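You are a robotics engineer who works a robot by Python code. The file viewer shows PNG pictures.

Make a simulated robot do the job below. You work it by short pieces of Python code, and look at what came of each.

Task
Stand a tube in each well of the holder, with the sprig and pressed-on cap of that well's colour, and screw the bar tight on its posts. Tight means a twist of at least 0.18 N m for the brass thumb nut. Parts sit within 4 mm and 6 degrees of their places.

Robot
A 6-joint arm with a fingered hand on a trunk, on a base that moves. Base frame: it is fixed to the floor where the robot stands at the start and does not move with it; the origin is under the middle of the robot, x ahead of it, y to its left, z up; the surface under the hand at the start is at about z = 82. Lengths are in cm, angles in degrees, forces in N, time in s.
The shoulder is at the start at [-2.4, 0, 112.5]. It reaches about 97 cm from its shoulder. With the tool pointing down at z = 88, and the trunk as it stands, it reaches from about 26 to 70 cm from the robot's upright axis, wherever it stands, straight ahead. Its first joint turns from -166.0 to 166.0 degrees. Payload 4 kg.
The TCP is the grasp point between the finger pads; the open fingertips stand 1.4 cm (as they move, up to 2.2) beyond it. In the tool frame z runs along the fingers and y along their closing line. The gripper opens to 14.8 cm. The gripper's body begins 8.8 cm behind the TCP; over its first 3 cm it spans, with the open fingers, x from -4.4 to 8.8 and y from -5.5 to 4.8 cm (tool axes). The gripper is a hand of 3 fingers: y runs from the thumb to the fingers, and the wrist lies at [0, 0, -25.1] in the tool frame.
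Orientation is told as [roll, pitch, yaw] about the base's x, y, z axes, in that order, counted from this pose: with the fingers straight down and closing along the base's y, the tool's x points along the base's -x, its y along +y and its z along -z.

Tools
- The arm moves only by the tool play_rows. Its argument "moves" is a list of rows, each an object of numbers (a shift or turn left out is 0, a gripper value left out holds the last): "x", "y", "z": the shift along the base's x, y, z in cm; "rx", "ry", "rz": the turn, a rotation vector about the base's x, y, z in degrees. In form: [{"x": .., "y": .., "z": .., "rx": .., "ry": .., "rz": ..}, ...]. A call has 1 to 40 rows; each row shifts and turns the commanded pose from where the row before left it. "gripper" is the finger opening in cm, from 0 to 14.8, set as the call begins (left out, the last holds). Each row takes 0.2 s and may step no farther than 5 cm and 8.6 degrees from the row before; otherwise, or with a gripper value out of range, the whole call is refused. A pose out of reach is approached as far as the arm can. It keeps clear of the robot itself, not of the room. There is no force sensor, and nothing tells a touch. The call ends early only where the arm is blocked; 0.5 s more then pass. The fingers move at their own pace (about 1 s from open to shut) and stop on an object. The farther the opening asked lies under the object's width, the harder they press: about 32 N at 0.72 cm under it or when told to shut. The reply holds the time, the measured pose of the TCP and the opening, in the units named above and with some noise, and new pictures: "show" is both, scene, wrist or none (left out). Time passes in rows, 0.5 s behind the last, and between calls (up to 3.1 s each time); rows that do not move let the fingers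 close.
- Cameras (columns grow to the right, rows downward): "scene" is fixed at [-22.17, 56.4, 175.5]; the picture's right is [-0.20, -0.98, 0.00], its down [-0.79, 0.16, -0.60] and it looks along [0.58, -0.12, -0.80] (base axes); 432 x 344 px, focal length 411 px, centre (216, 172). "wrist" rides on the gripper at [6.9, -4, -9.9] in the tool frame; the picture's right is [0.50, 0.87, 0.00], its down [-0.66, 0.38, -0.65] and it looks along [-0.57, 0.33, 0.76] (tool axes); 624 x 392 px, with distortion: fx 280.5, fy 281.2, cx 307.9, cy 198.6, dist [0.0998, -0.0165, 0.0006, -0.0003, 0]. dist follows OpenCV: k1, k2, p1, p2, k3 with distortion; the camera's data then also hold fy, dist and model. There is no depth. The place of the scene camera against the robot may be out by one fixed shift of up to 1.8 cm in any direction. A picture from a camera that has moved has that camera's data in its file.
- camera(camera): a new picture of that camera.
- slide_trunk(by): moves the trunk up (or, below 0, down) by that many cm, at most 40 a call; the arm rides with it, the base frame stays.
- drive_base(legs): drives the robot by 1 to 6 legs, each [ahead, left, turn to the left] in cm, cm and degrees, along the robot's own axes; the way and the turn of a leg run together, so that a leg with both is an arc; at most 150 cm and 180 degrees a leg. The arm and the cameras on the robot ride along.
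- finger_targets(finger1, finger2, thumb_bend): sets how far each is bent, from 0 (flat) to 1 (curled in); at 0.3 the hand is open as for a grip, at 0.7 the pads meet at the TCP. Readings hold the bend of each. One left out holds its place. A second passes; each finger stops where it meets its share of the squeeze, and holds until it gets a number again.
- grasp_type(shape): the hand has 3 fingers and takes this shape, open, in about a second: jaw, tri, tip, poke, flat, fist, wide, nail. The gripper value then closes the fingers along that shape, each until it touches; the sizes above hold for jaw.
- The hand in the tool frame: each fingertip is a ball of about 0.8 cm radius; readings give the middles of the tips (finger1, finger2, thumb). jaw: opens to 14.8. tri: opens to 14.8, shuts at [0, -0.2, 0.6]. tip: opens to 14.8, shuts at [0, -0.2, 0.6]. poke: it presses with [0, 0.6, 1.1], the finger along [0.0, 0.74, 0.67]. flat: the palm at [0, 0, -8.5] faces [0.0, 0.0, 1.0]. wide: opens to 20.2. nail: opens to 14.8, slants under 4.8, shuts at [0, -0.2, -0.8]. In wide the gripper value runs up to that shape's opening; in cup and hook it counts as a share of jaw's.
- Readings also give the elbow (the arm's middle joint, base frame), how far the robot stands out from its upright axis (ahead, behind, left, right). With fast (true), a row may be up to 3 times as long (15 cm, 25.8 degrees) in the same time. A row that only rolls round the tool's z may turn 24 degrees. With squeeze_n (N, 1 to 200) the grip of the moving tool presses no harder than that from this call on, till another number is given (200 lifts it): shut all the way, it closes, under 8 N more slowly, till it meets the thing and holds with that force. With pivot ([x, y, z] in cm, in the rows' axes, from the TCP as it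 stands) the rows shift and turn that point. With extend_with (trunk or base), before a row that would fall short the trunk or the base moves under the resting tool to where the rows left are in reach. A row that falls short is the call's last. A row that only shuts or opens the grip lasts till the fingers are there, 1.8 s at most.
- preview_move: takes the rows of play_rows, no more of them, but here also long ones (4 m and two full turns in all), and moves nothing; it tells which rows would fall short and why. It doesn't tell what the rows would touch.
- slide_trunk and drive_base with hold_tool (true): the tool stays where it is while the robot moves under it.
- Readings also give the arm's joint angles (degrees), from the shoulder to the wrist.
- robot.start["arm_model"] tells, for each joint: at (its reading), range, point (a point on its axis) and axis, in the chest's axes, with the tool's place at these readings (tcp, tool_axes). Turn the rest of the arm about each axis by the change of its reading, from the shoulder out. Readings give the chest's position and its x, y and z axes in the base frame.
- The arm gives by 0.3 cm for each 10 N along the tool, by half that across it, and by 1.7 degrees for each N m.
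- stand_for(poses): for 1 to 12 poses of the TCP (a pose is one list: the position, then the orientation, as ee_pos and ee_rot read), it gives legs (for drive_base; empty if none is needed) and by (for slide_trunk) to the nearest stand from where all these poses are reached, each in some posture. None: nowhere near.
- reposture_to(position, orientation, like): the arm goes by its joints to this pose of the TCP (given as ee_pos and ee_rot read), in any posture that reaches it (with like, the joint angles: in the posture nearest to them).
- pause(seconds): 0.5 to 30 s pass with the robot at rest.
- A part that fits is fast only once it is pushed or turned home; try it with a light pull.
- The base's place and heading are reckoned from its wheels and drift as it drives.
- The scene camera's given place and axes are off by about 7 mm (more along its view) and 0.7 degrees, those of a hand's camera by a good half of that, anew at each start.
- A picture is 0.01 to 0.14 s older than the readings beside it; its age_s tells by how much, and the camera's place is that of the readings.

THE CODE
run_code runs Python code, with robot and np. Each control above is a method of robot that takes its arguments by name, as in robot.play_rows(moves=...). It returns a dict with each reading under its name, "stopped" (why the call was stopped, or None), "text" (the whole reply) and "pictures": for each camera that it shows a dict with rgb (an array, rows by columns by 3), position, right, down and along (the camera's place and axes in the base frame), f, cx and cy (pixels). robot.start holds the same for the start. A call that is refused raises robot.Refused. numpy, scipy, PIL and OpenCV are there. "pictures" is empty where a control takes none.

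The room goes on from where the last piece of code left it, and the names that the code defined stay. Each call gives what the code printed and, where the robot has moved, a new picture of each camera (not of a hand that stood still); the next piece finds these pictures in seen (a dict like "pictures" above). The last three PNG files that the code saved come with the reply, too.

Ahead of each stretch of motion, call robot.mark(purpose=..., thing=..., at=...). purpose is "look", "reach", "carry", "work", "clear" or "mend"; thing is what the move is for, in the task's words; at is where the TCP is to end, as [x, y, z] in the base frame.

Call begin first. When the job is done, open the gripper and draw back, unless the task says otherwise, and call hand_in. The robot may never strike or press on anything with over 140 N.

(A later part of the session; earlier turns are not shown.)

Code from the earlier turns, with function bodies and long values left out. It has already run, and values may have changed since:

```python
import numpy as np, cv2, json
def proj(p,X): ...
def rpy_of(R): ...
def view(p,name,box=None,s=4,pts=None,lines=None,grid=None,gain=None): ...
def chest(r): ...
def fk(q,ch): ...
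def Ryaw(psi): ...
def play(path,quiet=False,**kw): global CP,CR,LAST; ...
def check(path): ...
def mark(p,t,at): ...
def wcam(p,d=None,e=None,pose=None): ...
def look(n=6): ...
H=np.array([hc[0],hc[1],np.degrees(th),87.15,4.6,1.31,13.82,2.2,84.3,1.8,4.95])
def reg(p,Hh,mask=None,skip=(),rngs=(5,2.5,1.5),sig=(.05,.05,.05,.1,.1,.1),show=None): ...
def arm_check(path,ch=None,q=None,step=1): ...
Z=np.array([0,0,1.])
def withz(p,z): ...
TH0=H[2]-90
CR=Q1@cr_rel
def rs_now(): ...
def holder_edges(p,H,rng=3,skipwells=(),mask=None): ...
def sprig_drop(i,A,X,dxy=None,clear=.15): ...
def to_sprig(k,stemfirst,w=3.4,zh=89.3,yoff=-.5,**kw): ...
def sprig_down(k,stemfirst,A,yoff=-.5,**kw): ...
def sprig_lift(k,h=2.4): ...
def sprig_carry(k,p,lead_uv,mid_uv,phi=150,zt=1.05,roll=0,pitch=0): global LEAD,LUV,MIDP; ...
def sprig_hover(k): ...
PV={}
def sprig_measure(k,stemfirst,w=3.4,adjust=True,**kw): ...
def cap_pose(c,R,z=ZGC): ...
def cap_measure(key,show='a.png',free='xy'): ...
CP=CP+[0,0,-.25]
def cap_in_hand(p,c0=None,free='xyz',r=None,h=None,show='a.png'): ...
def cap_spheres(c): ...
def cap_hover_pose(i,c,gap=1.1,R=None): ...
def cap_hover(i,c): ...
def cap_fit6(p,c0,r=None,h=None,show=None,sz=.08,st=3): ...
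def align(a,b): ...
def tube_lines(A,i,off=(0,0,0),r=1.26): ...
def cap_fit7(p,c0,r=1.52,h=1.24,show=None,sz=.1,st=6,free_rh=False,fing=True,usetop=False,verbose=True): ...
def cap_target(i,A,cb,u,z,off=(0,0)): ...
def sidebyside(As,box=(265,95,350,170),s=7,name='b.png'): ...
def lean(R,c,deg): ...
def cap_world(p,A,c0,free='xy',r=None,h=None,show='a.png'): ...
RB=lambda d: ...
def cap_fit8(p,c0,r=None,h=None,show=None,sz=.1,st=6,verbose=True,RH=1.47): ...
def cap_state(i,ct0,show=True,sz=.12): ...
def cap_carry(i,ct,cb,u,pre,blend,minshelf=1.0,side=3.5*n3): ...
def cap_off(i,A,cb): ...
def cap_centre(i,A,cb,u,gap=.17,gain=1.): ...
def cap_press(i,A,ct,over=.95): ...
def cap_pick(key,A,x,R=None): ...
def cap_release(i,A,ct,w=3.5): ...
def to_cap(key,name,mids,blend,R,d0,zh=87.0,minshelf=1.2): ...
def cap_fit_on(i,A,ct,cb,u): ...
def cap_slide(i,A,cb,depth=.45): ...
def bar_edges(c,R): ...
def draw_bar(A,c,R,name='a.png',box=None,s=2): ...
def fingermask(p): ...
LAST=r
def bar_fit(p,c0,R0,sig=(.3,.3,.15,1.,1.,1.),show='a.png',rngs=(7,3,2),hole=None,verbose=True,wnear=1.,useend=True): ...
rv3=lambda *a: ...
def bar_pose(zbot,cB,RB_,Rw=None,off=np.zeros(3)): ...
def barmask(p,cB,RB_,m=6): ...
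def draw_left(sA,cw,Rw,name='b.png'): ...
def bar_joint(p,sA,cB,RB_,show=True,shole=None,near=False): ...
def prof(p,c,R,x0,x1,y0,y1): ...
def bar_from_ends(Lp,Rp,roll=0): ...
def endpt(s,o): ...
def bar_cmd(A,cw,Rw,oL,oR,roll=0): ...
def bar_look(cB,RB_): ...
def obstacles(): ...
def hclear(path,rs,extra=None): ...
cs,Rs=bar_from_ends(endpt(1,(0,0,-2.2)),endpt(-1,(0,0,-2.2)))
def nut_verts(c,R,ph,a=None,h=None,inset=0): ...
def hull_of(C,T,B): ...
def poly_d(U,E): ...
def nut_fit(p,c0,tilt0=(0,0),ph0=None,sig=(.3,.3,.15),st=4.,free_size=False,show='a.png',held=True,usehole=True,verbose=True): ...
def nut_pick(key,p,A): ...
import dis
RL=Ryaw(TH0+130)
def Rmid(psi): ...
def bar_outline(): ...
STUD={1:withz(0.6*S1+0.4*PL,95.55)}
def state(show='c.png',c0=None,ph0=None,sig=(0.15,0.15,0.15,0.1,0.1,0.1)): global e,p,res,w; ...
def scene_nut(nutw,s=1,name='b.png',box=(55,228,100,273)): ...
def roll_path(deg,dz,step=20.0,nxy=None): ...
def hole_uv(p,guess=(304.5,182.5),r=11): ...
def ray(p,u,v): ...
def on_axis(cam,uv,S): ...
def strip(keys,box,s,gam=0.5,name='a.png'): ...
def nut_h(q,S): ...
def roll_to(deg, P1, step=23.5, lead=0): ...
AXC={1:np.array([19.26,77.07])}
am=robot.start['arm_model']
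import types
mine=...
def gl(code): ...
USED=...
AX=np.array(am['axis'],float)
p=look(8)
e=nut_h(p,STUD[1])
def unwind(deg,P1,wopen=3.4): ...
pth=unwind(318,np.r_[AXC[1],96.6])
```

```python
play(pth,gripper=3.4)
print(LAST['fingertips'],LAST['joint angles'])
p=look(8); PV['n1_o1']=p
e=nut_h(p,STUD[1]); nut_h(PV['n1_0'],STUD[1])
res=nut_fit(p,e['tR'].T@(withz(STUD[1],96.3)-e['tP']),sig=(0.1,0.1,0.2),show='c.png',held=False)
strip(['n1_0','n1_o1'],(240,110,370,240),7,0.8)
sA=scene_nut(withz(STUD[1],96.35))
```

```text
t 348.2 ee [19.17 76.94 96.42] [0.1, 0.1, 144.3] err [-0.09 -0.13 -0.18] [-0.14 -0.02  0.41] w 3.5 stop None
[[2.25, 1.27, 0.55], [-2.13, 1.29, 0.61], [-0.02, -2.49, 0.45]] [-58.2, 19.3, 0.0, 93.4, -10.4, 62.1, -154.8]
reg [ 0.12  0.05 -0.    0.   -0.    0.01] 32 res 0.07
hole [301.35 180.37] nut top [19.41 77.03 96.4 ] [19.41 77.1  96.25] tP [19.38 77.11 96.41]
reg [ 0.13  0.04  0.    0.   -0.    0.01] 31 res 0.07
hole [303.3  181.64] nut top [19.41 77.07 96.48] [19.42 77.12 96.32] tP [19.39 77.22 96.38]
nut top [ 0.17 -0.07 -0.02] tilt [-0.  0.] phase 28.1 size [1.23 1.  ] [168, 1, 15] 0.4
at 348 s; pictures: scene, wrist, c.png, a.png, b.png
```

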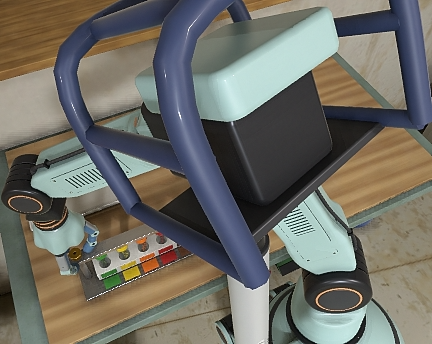

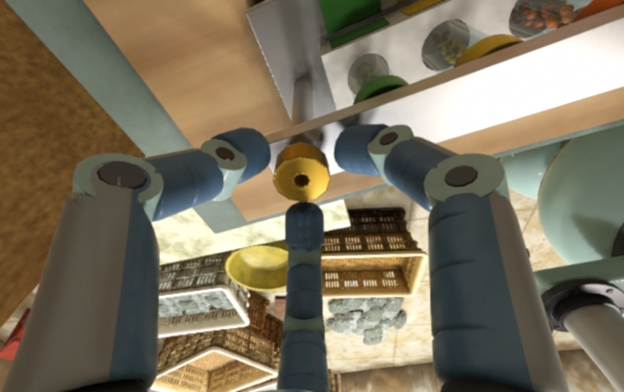

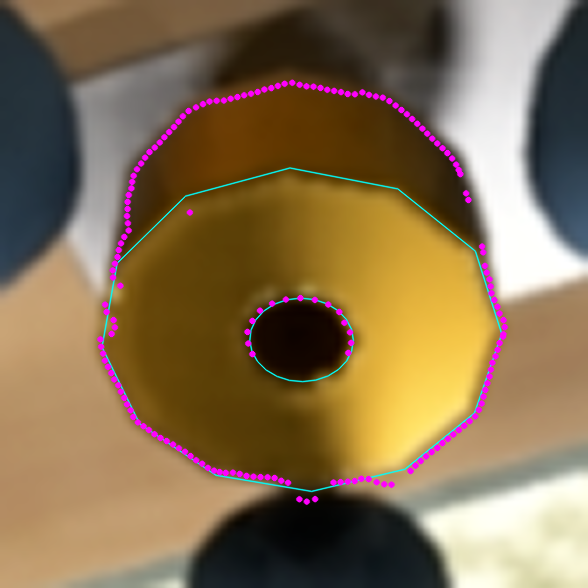

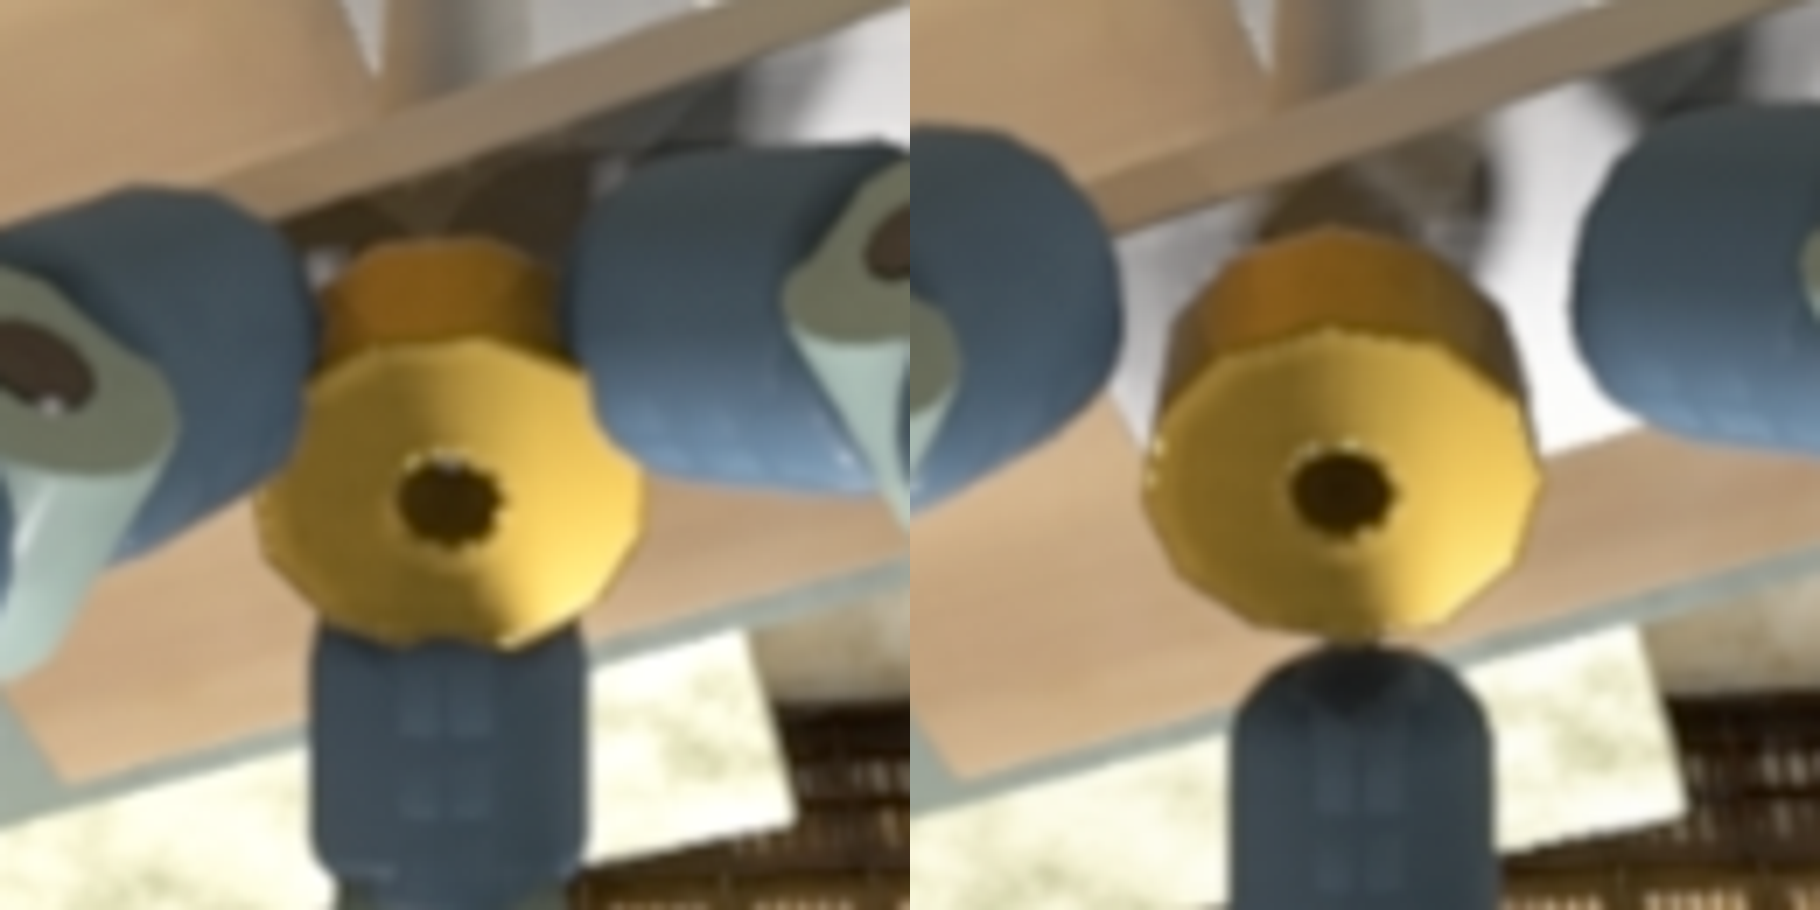

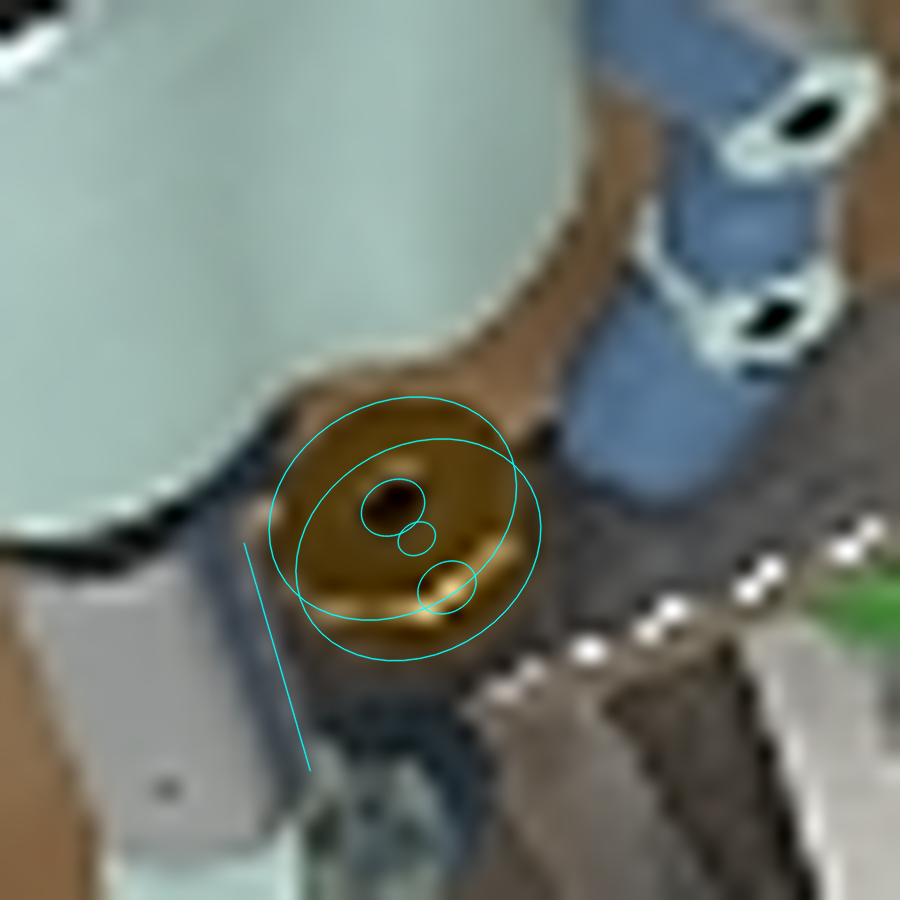

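```python
def q6(): return LAST['joint angles'][6]
def twist_rows(deg,dz=0.0,P1=None,lead=1):
    Ra=CR.copy(); Pa=CP.copy() if P1 is None else np.array(P1,float)
    sg=np.sign(deg); D=abs(deg)
    if D>60:
        n=int(np.ceil((D-20)/23.8)); an=[10]+[10+(D-20)*i/n for i in range(1,n+1)]+[D]
    else:
        n=int(np.ceil(D/12)); an=[D*i/n for i in range(1,n+1)]
    return [(Pa,Ra)]*lead+[(Pa+Z*dz*x/D,Ra@rv3(0,0,sg*x)) for x in an]
TURN={1:318.0,-1:0.0}
def stroke(s,deg,sq=12,pitch=0.1,lead=1):
    play(twist_rows(deg,-pitch*deg/360,lead=lead),gripper=1.0,squeeze_n=sq)
    TURN[s]+=deg
    print('  tips',LAST['fingertips'],'q6',q6(),'turned',TURN[s])
def back(s,deg,z):
    play(twist_rows(-deg,0,np.r_[AXC[s],z]),gripper=3.3)
    print('  q6',q6())
mark('work','brass thumb nut (left post)',CP-Z*0.1)
stroke(1,320)
p=look(6); PV['n1_s2']=p; nut_h(p,STUD[1])
back(1,331,CP[2])
p=look(8); PV['n1_o2']=p
e=nut_h(p,STUD[1])
res=nut_fit(p,e['tR'].T@(withz(STUD[1],96.2)-e['tP']),sig=(0.1,0.1,0.2),show='c.png',held=False)
strip(['n1_s2','n1_o2'],(240,110,370,240),7,0.8)
```

```text
t 352.2 ee [19.21 76.99 96.21] [0.1, 0.0, -176.3] err [-0.05 -0.08 -0.3 ] [-0.1  -0.01 -0.19] w 2.4 stop None
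  tips [[1.57, 0.88, 0.5], [-1.46, 0.92, 0.47], [-0.04, -1.77, 0.49]] q6 165.8 turned 638.0
reg [ 0.03  0.11 -0.06 -0.01  0.01  0.06] 111 res 0.21
hole [302.2  181.99] nut top [19.46 77.01 96.37] [19.42 77.07 96.2 ] tP [19.34 77.08 96.2 ]
t 356.7 ee [19.22 77.04 96.34] [-0.1, 0.1, 155.1] err [-0.04 -0.03 -0.17] [ 0.05 -0.13  0.21] w 3.45 stop None
  q6 -165.2
reg [ 0.11  0.01  0.01 -0.   -0.    0.01] 52 res 0.07
hole [300.44 180.74] nut top [19.41 77.05 96.33] [19.41 77.05 96.19] tP [19.41 77.02 96.36]
nut top [ 0.07 -0.14 -0.01] tilt [0. 0.] phase 27.4 size [1.23 1.  ] [171, 32, 13] 0.5
at 357 s; pictures: scene, wrist, c.png, a.png
```

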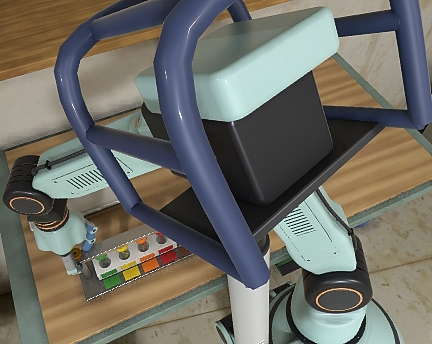

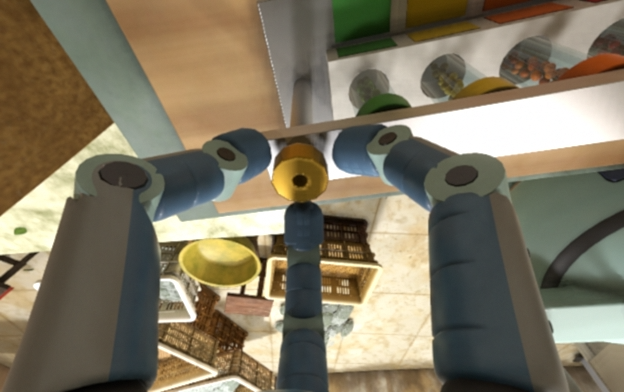

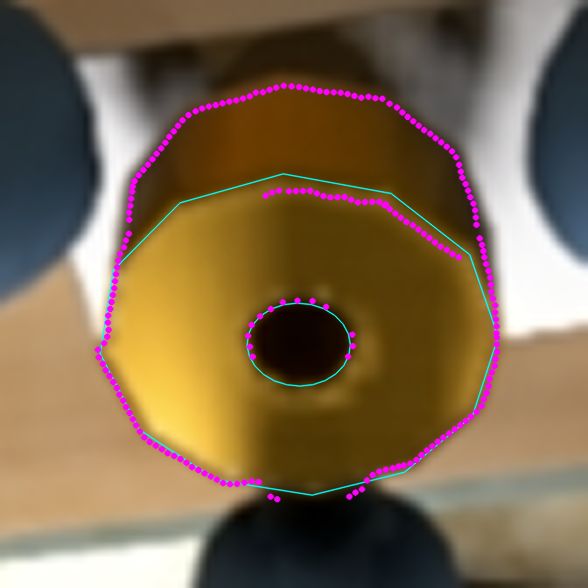

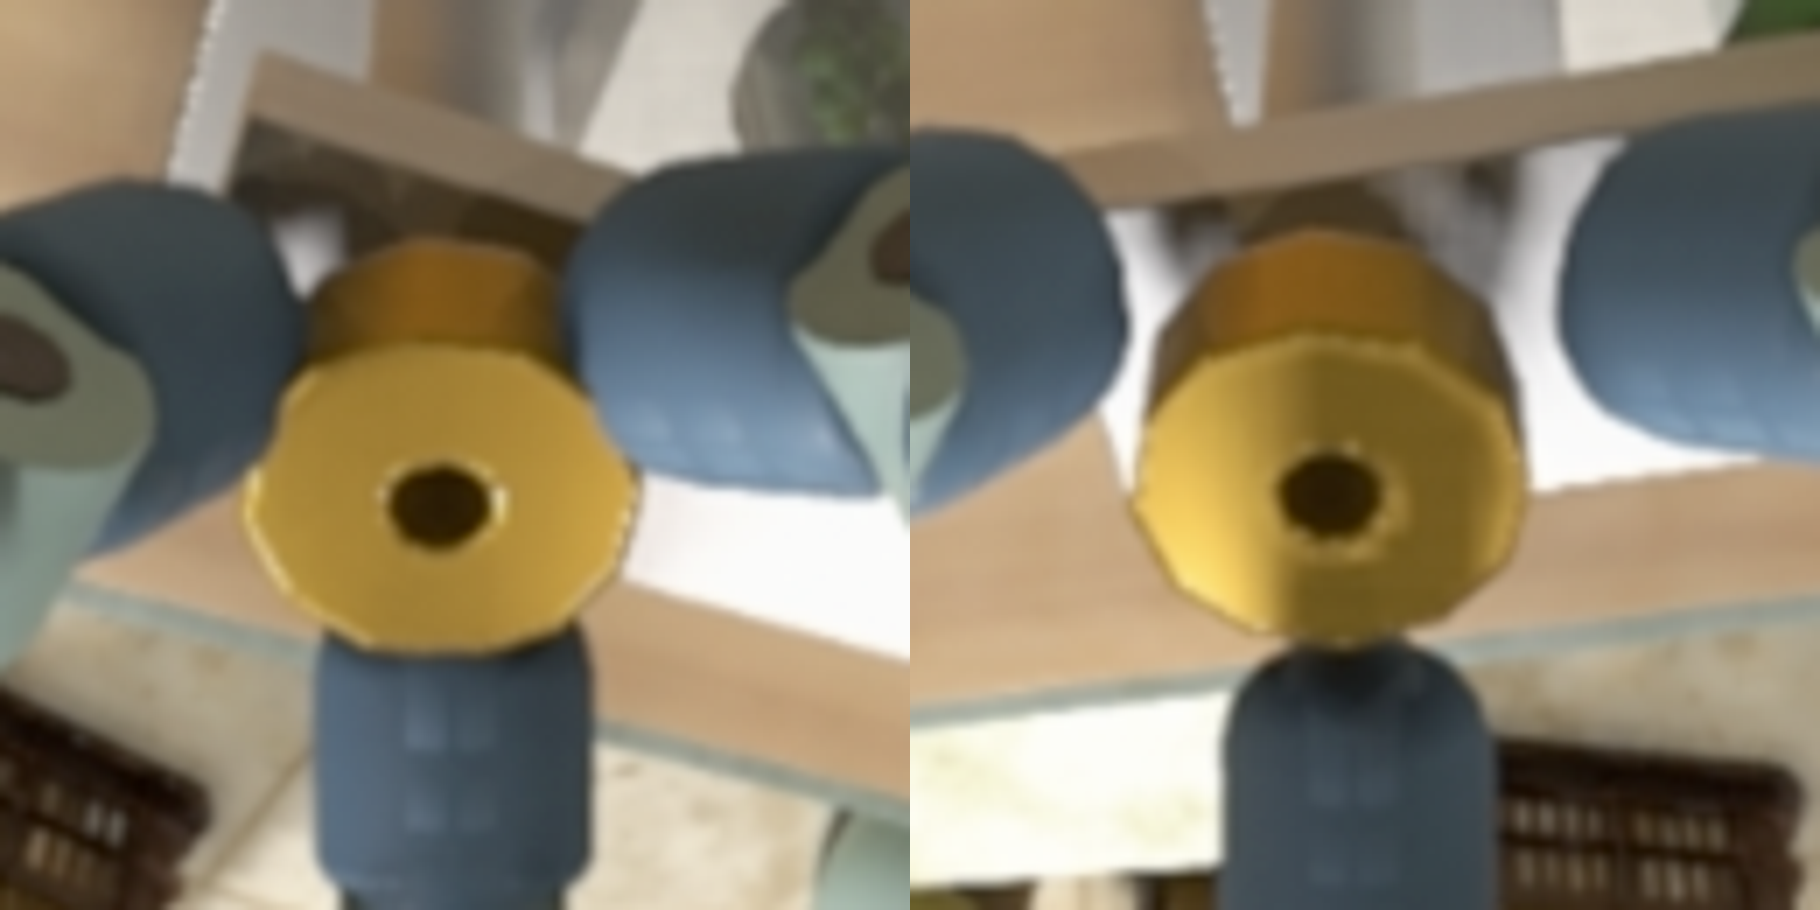

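```python
HT={1:[(0,96.32),(318,96.25),(638,96.19)],-1:[]}
def cycle(s,deg=331,zmin=96.15,pitch=0.1,sq=12):
    global p,e,res
    stroke(s,deg,sq,pitch)
    p=look(6); PV[f'n{s}_s{int(TURN[s])}']=p; ps=p
    nut_h(p,STUD[s])
    back(s,deg,max(CP[2],zmin))
    p=look(8); PV[f'n{s}_o{int(TURN[s])}']=p
    e=nut_h(p,STUD[s]); zt=on_axis(e,hole_uv(p)[0],STUD[s])[2]
    HT[s].append((TURN[s],round(zt,3)))
    res=nut_fit(p,e['tR'].T@(withz(STUD[s],zt)-e['tP']),sig=(0.1,0.1,0.2),show='c.png',held=False)
    return ps,p
v1=cycle(1); v2=cycle(1)
print(HT)
strip([v1[0],v1[1],v2[0],v2[1]],(255,110,355,225),4,0.8)
```

```text
t 361.0 ee [19.24 76.88 96.07] [0.0, 0.2, -176.0] err [-0.02 -0.19 -0.35] [ 0.01 -0.2   0.11] w 2.59 stop None
  tips [[1.58, 0.82, 0.46], [-1.38, 0.81, 0.42], [0.02, -1.91, 0.48]] q6 165.8 turned 969.0
reg [-0.02  0.01 -0.01 -0.    0.   -0.06] 98 res 0.14
hole [300.78 181.95] nut top [19.42 77.07 96.26] [19.41 77.08 96.26] tP [19.29 76.99 96.14]
t 365.4 ee [19.26 77.01 96.08] [-0.1, 0.1, 155.2] err [ 0.   -0.06 -0.34] [ 0.05 -0.13  0.31] w 3.35 stop None
  q6 -165.4
reg [ 0.05  0.02  0.01 -0.   -0.   -0.03] 51 res 0.08
hole [301.66 181.11] nut top [19.41 77.06 96.1 ] [19.41 77.08 96.04] tP [19.39 77.1  96.16]
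nut top [ 0.11 -0.06 -0.04] tilt [-0. -0.] phase 26.6 size [1.23 1.  ] [167, 27, 13] 0.48
t 369.7 ee [19.32 77.11 95.86] [0.0, 0.1, -176.2] err [ 0.06  0.04 -0.47] [ 0.01 -0.1  -0.09] w 2.55 stop None
  tips [[1.63, 0.93, 0.31], [-1.49, 0.97, 0.43], [0.02, -1.84, 0.49]] q6 165.7 turned 1300.0
reg [ 0.01  0.01  0.04 -0.   -0.   -0.  ] 97 res 0.11
hole [302.34 185.  ] nut top [19.41 77.09 96.12] [19.41 77.09 96.14] tP [19.38 77.14 95.99]
t 373.9 ee [19.28 77.07 95.91] [-0.2, 0.0, 155.1] err [ 0.02  0.   -0.42] [ 0.18 -0.08  0.21] w 3.38 stop None
  q6 -165.3
reg [ 0.08  0.05  0.   -0.   -0.   -0.04] 50 res 0.11
hole [303.58 183.34] nut top [19.42 77.04 96.16] [19.41 77.08 96.05] tP [19.38 77.19 96.  ]
nut top [ 0.16  0.03 -0.13] tilt [-0.  0.] phase 19.1 size [1.23 1.  ] [162, 34, 8] 0.44
{1: [(0, 96.32), (318, 96.25), (638, 96.19), (969.0, np.float64(96.044)), (1300.0, np.float64(96.055))], -1: []}
at 374 s; pictures: scene, wrist, c.png, a.png
```

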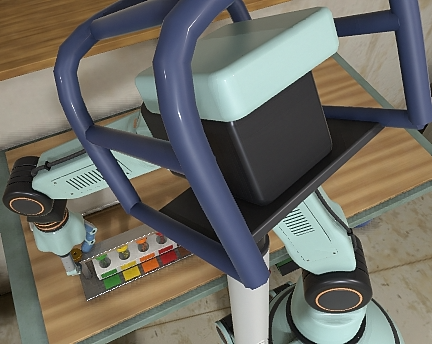

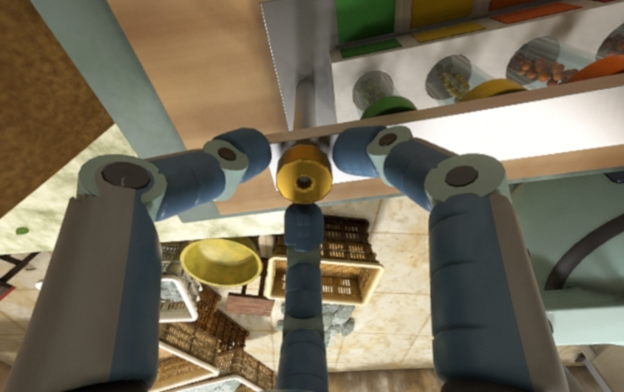

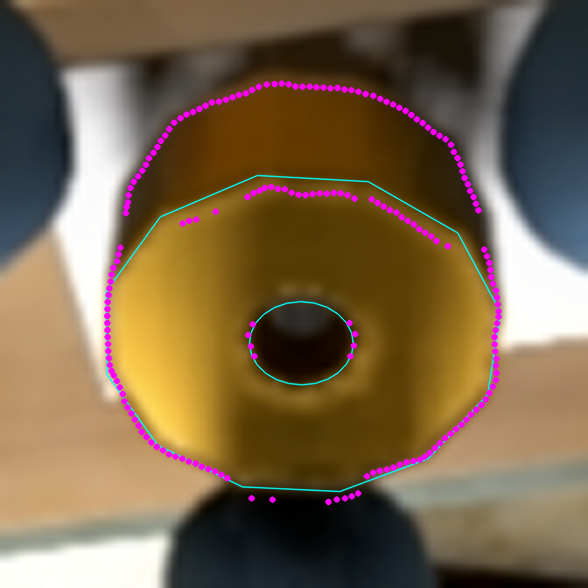

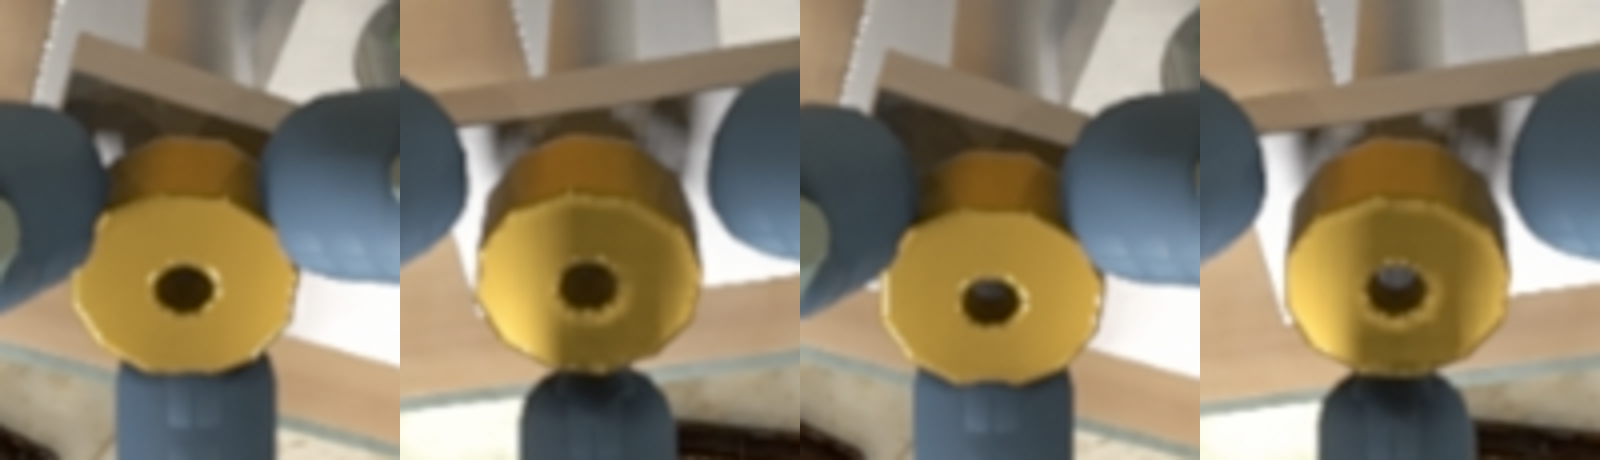

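```python
def nut_z(q,s,z0=96.0,show='c.png',held=False,ph0=None):
    ww=wcam(q)
    e2=reg(q,H,barmask(ww,cs,Rs),tuple(range(6)),sig=(0.1,0.1,0.05,0.03,0.03,0.05))
    c0=e2['tR'].T@(withz(STUD[s],z0)-e2['tP'])
    r_=nut_fit(q,c0,sig=(0.1,0.1,0.1),show=show,held=held,usehole=False,verbose=False,ph0=ph0)
    mid=e2['tP']+e2['tR']@(0.5*(r_[0]+r_[1]))
    uv_=proj(e2,mid[None])[0]
    Xa=on_axis(e2,uv_,STUD[s])
    # phase in the world
    yaw=np.degrees(np.arctan2(-e2['tR'][1,0],-e2['tR'][0,0]))
    print('top',Xa+Z*0.5,'phase tool',round(r_[3],1),'world(cw)',round((r_[3]-yaw)%30,1),'tPz',round(e2['tP'][2],2))
    return Xa[2]+0.5,r_,e2
for k_ in ['n1_o1','n1_o2','n1_o969','n1_o1300']:
    print(k_); nut_z(PV[k_],1,96.1)
strip(['n1_o1','n1_o2','n1_o969','n1_o1300'],(288,168,318,196),14,0.5)
```

```text
n1_o1
reg [ 0.12  0.05 -0.    0.   -0.    0.01] 32 res 0.07
top [19.41 77.09 96.23] phase tool 28.2 world(cw) 3.9 tPz 96.41
n1_o2
reg [ 0.11  0.01  0.01 -0.   -0.    0.01] 52 res 0.07
top [19.41 77.11 96.19] phase tool 27.4 world(cw) 22.3 tPz 96.36
n1_o969
reg [ 0.05  0.02  0.01 -0.   -0.   -0.03] 51 res 0.08
top [19.41 77.1  96.07] phase tool 26.6 world(cw) 21.5 tPz 96.16
n1_o1300
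reg [ 0.08  0.05  0.   -0.   -0.   -0.04] 50 res 0.11
top [19.41 77.09 96.  ] phase tool 19.8 world(cw) 14.8 tPz 96.0
at 374 s; pictures: c.png, a.png
```

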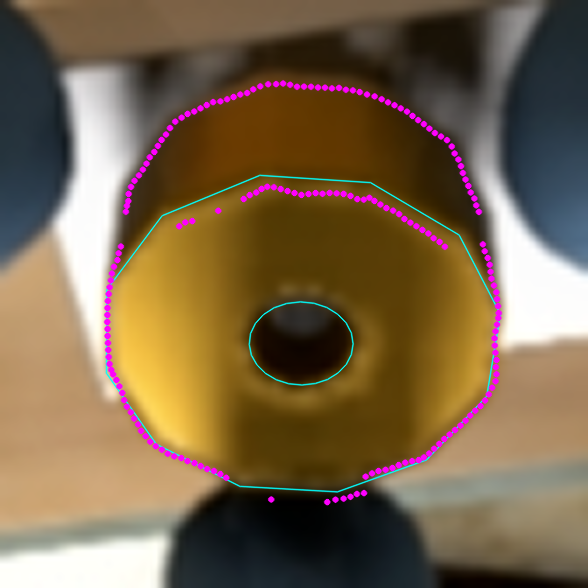

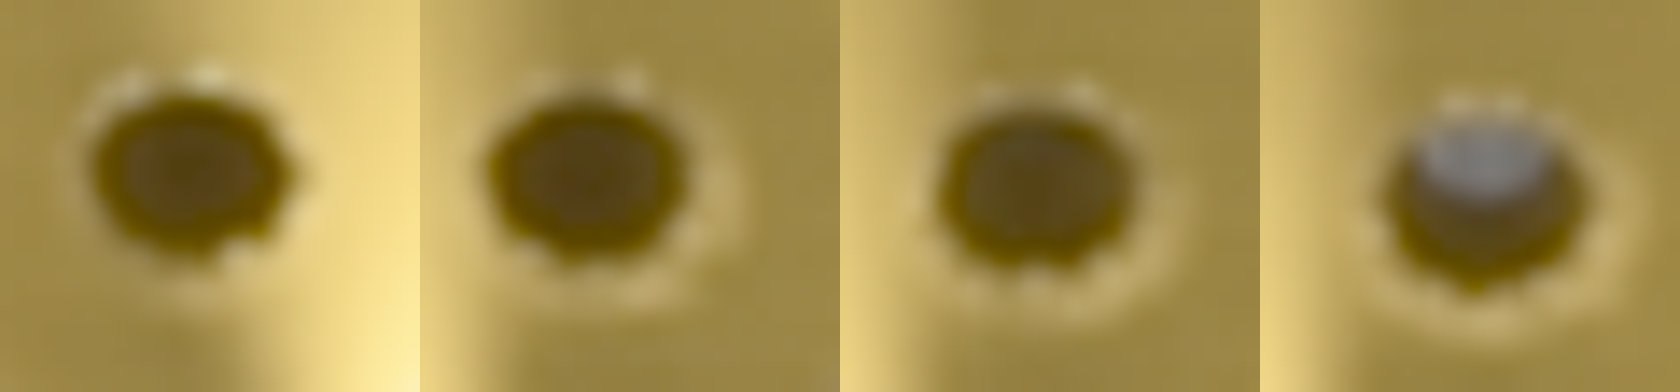

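```python
HT[1]=[(318,96.23),(638,96.19),(969,96.07),(1300,96.0)]
def cycle(s,deg=331,zback=None,pitch=0.0,sq=12):
    global p,e,res
    stroke(s,deg,sq,pitch)
    p=look(6); PV[f'n{s}_s{int(TURN[s])}']=p; ps=p
    back(s,deg,CP[2] if zback is None else zback)
    p=look(8); PV[f'n{s}_o{int(TURN[s])}']=p
    zt,res,e=nut_z(p,s,HT[s][-1][1]-0.09)
    HT[s].append((TURN[s],round(float(zt),3)))
    return ps,p
v1=cycle(1,zback=96.42)
print(HT)
strip([v2[0],v2[1],v1[0],v1[1]],(255,110,355,225),4,0.8)
```

```text
t 378.3 ee [19.24 77.55 95.91] [-0.3, 0.1, -176.1] err [-0.02  0.48 -0.42] [ 0.31 -0.08  0.01] w 2.38 stop None
  tips [[1.72, 0.94, 0.37], [-1.64, -0.3, 0.18], [-0.02, -1.48, 0.47]] q6 165.8 turned 1631.0
t 382.8 ee [19.23 77.02 95.96] [-0.4, 0.0, 155.2] err [-0.03 -0.05 -0.46] [ 0.36 -0.17  0.31] w 3.17 stop None
  q6 -165.5
reg [ 0.11  0.1   0.01 -0.   -0.   -0.02] 50 res 0.09
top [19.41 77.07 95.92] phase tool 8.2 world(cw) 3.0 tPz 96.04
{1: [(318, 96.23), (638, 96.19), (969, 96.07), (1300, 96.0), (1631.0, 95.923)], -1: []}
at 383 s; pictures: scene, wrist, c.png, a.png
```

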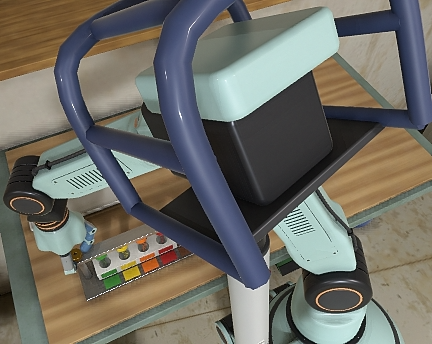

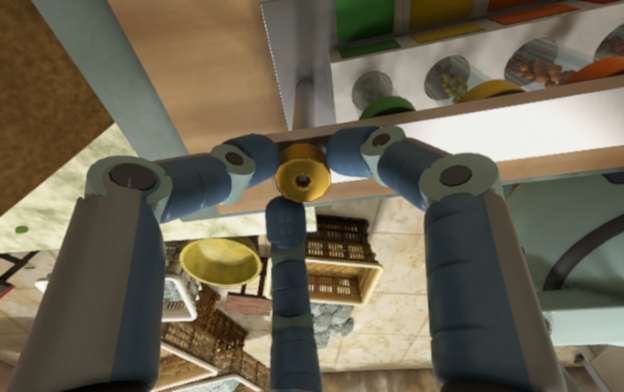

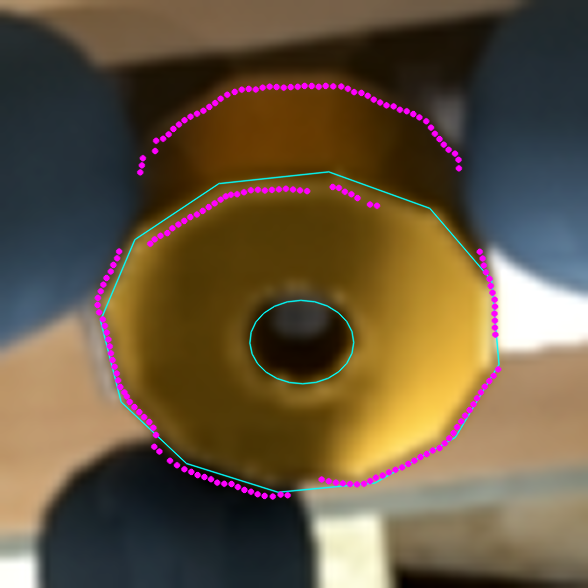

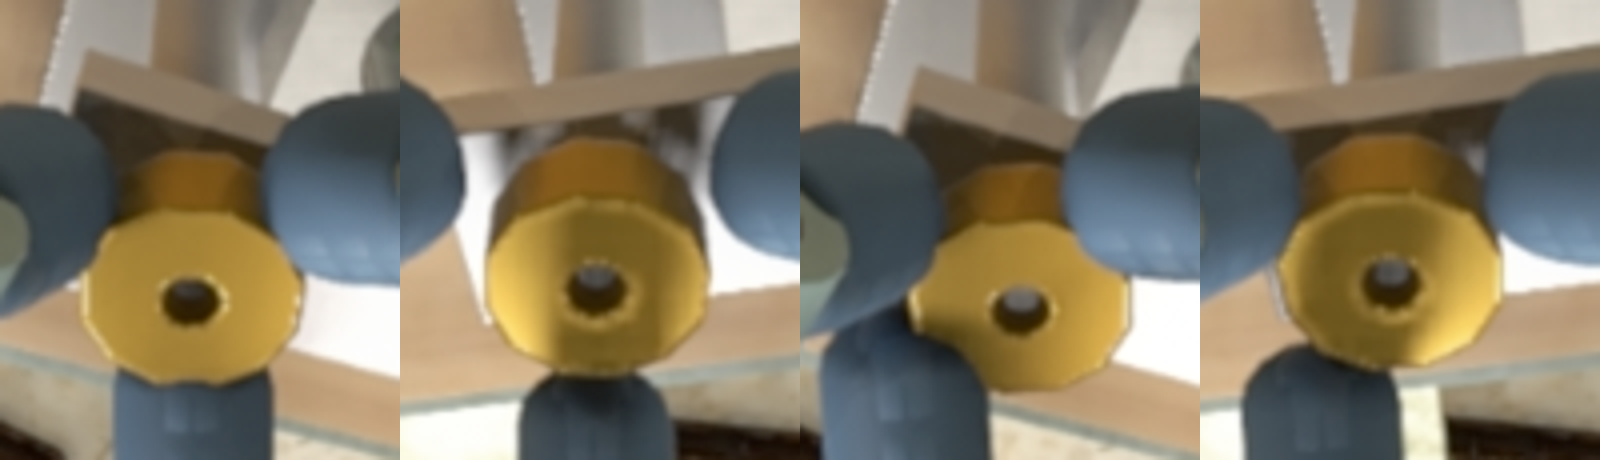

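```python
print(LAST['text'])
for k_ in ['n1_s969','n1_o969','n1_s1300','n1_o1300','n1_s1631','n1_o1631']:
    r_=PV[k_]['read']; print(k_,r_['fingertips'],r_['bend'],r_['gripper_width'],r_['ee_pos'],r_['ee_rot'])
view(PV['n1_s1631'],'a.png',s=2); view(PV['n1_o1631'],'c.png',s=2)
sA=scene_nut(withz(STUD[1],95.92),box=(50,228,100,278))
```

```text
time_s: 382.8
ee_pos: [19.23, 77.02, 95.96]
ee_rot: [-0.4, 0.0, 155.2]
gripper_width: 3.17
shape: jaw
bend: [0.63, 0.65, 0.62]
fingertips: [[1.9, 0.91, 0.51], [-2.11, 0.17, 0.28], [-0.04, -1.97, 0.33]]
joint angles: [-58.2, 19.3, 0.0, 94.0, -10.5, 61.1, -165.5]
elbow: [12.69, 45.46, 134.27]
joints allow a turn about the tool's z of: [330.0, 0.0]
trunk travel left (down, up): [-17.5, 14.2]
robot x, y, heading: [6.35, 29.12, 16.9]
stands out: [36.9, 31.3, 47.4, 26.0]
chest position: [-0.21, 27.49, 102.98]
chest axes: [[0.9401, 0.2849, -0.1875], [-0.29, 0.957, 0.0001], [0.1794, 0.0543, 0.9823]]
n1_s969 [[1.58, 0.82, 0.46], [-1.38, 0.81, 0.42], [0.02, -1.91, 0.48]] [0.65, 0.66, 0.63] 2.59 [19.24, 76.88, 96.07] [0.0, 0.2, -176.0]
n1_o969 [[2.14, 1.23, 0.52], [-2.12, 1.27, 0.65], [0.05, -2.39, 0.6]] [0.62, 0.61, 0.61] 3.35 [19.26, 77.01, 96.08] [-0.1, 0.1, 155.2]
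n1_s1300 [[1.63, 0.93, 0.31], [-1.49, 0.97, 0.43], [0.02, -1.84, 0.49]] [0.65, 0.66, 0.64] 2.55 [19.32, 77.11, 95.86] [0.0, 0.1, -176.2]
n1_o1300 [[2.04, 1.27, 0.52], [-2.08, 1.24, 0.58], [0.07, -2.41, 0.56]] [0.61, 0.61, 0.61] 3.38 [19.28, 77.07, 95.91] [-0.2, 0.0, 155.1]
n1_s1631 [[1.72, 0.94, 0.37], [-1.64, -0.3, 0.18], [-0.02, -1.48, 0.47]] [0.65, 0.69, 0.64] 2.38 [19.24, 77.55, 95.91] [-0.3, 0.1, -176.1]
n1_o1631 [[1.9, 0.91, 0.51], [-2.11, 0.17, 0.28], [-0.04, -1.97, 0.33]] [0.63, 0.65, 0.62] 3.17 [19.23, 77.02, 95.96] [-0.4, 0.0, 155.2]
at 383 s; pictures: a.png, c.png, b.png
```

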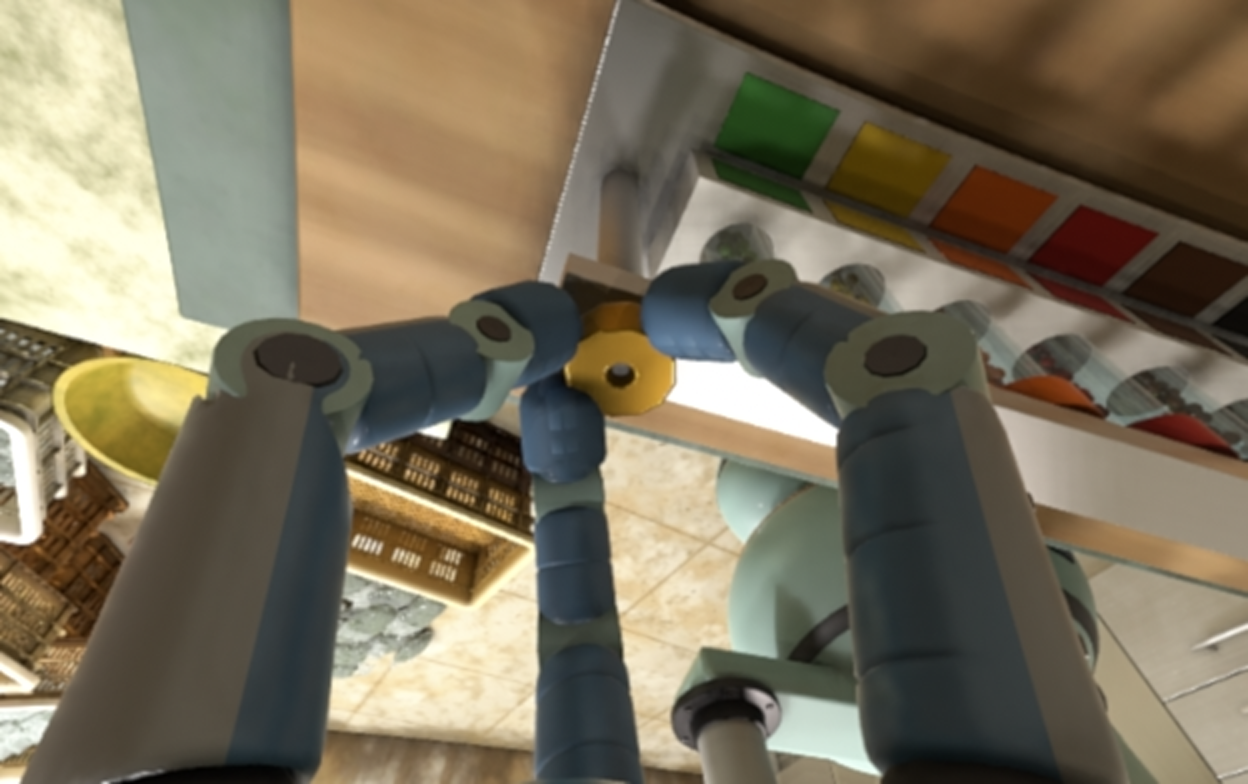

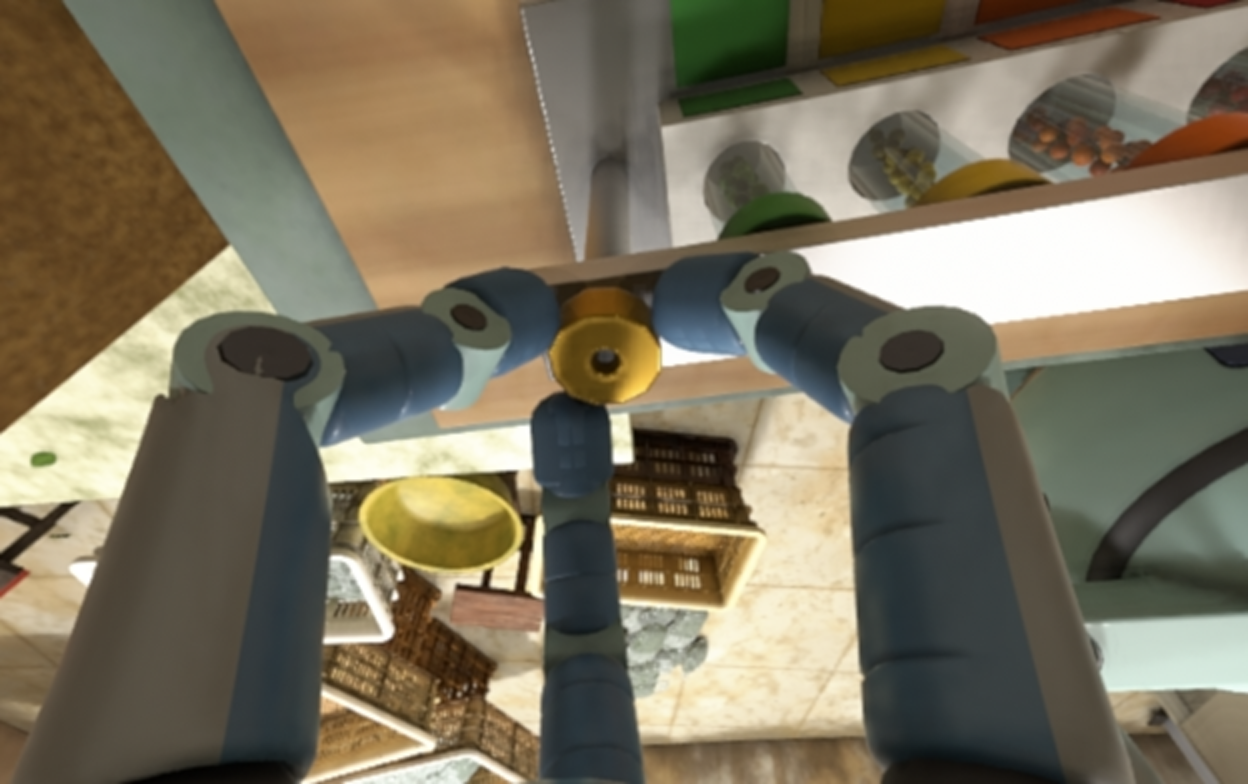

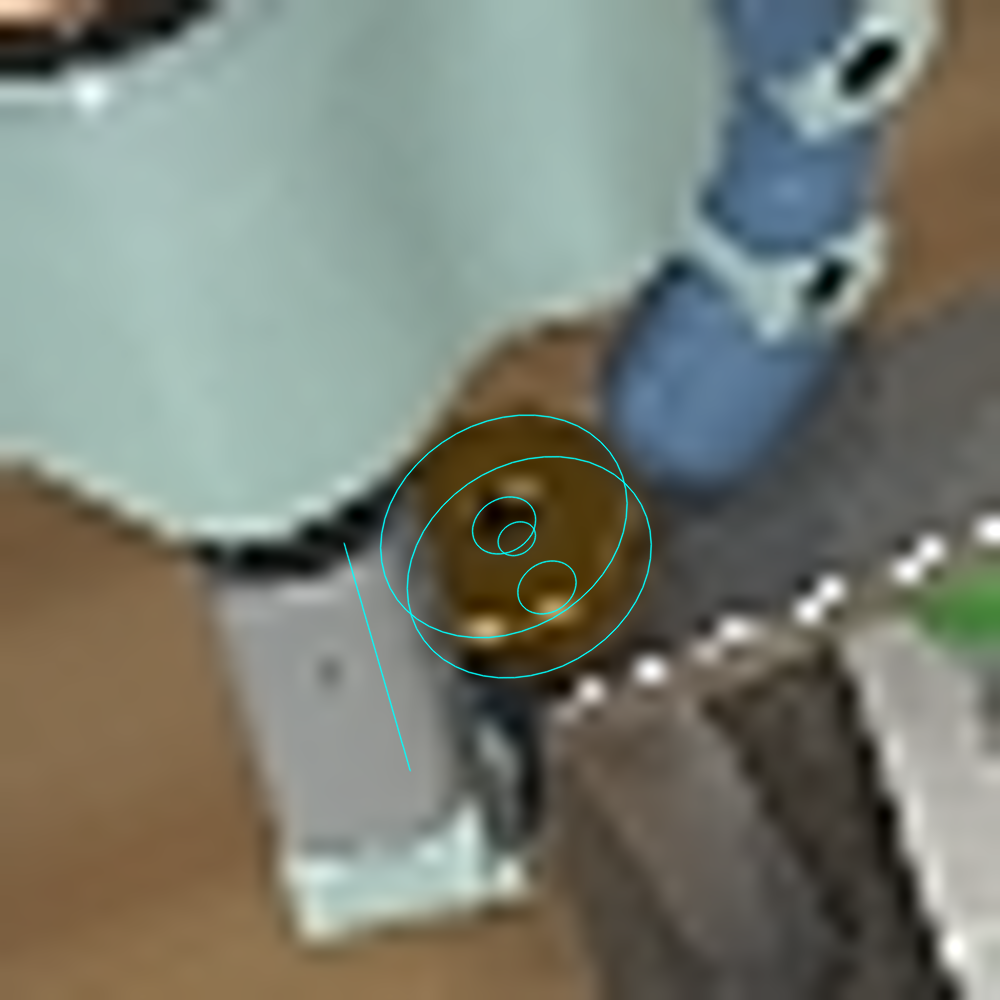

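```python
mark('mend','brass thumb nut (left post)',CP)
play([(CP+Z*0.12,CR),(CP+Z*0.12,CR)],gripper=4.6)
print(LAST['fingertips'],LAST['bend'],LAST['gripper_width'])
p=look(8); PV['n1_free']=p
zt,res,e=nut_z(p,1,95.9)
strip(['n1_o1300','n1_o1631','n1_free'],(255,110,355,225),6,0.8)
strip(['n1_o969','n1_o1300','n1_o1631','n1_free'],(288,166,318,196),14,0.5,'b.png')
```

```text
t 383.6 ee [19.32 77.1  96.15] [-0.3, -0.1, 155.0] err [ 0.06  0.03 -0.39] [ 0.31 -0.04  0.11] w 4.65 stop None
[[2.62, 1.55, 0.6], [-2.63, 1.39, 0.6], [-0.03, -2.99, 0.52]] [0.58, 0.58, 0.57] 4.65
reg [ 0.09  0.03  0.01 -0.   -0.    0.  ] 52 res 0.07
top [19.41 77.09 95.88] phase tool 8.5 world(cw) 3.5 tPz 96.21
at 384 s; pictures: scene, wrist, c.png, a.png, b.png
```

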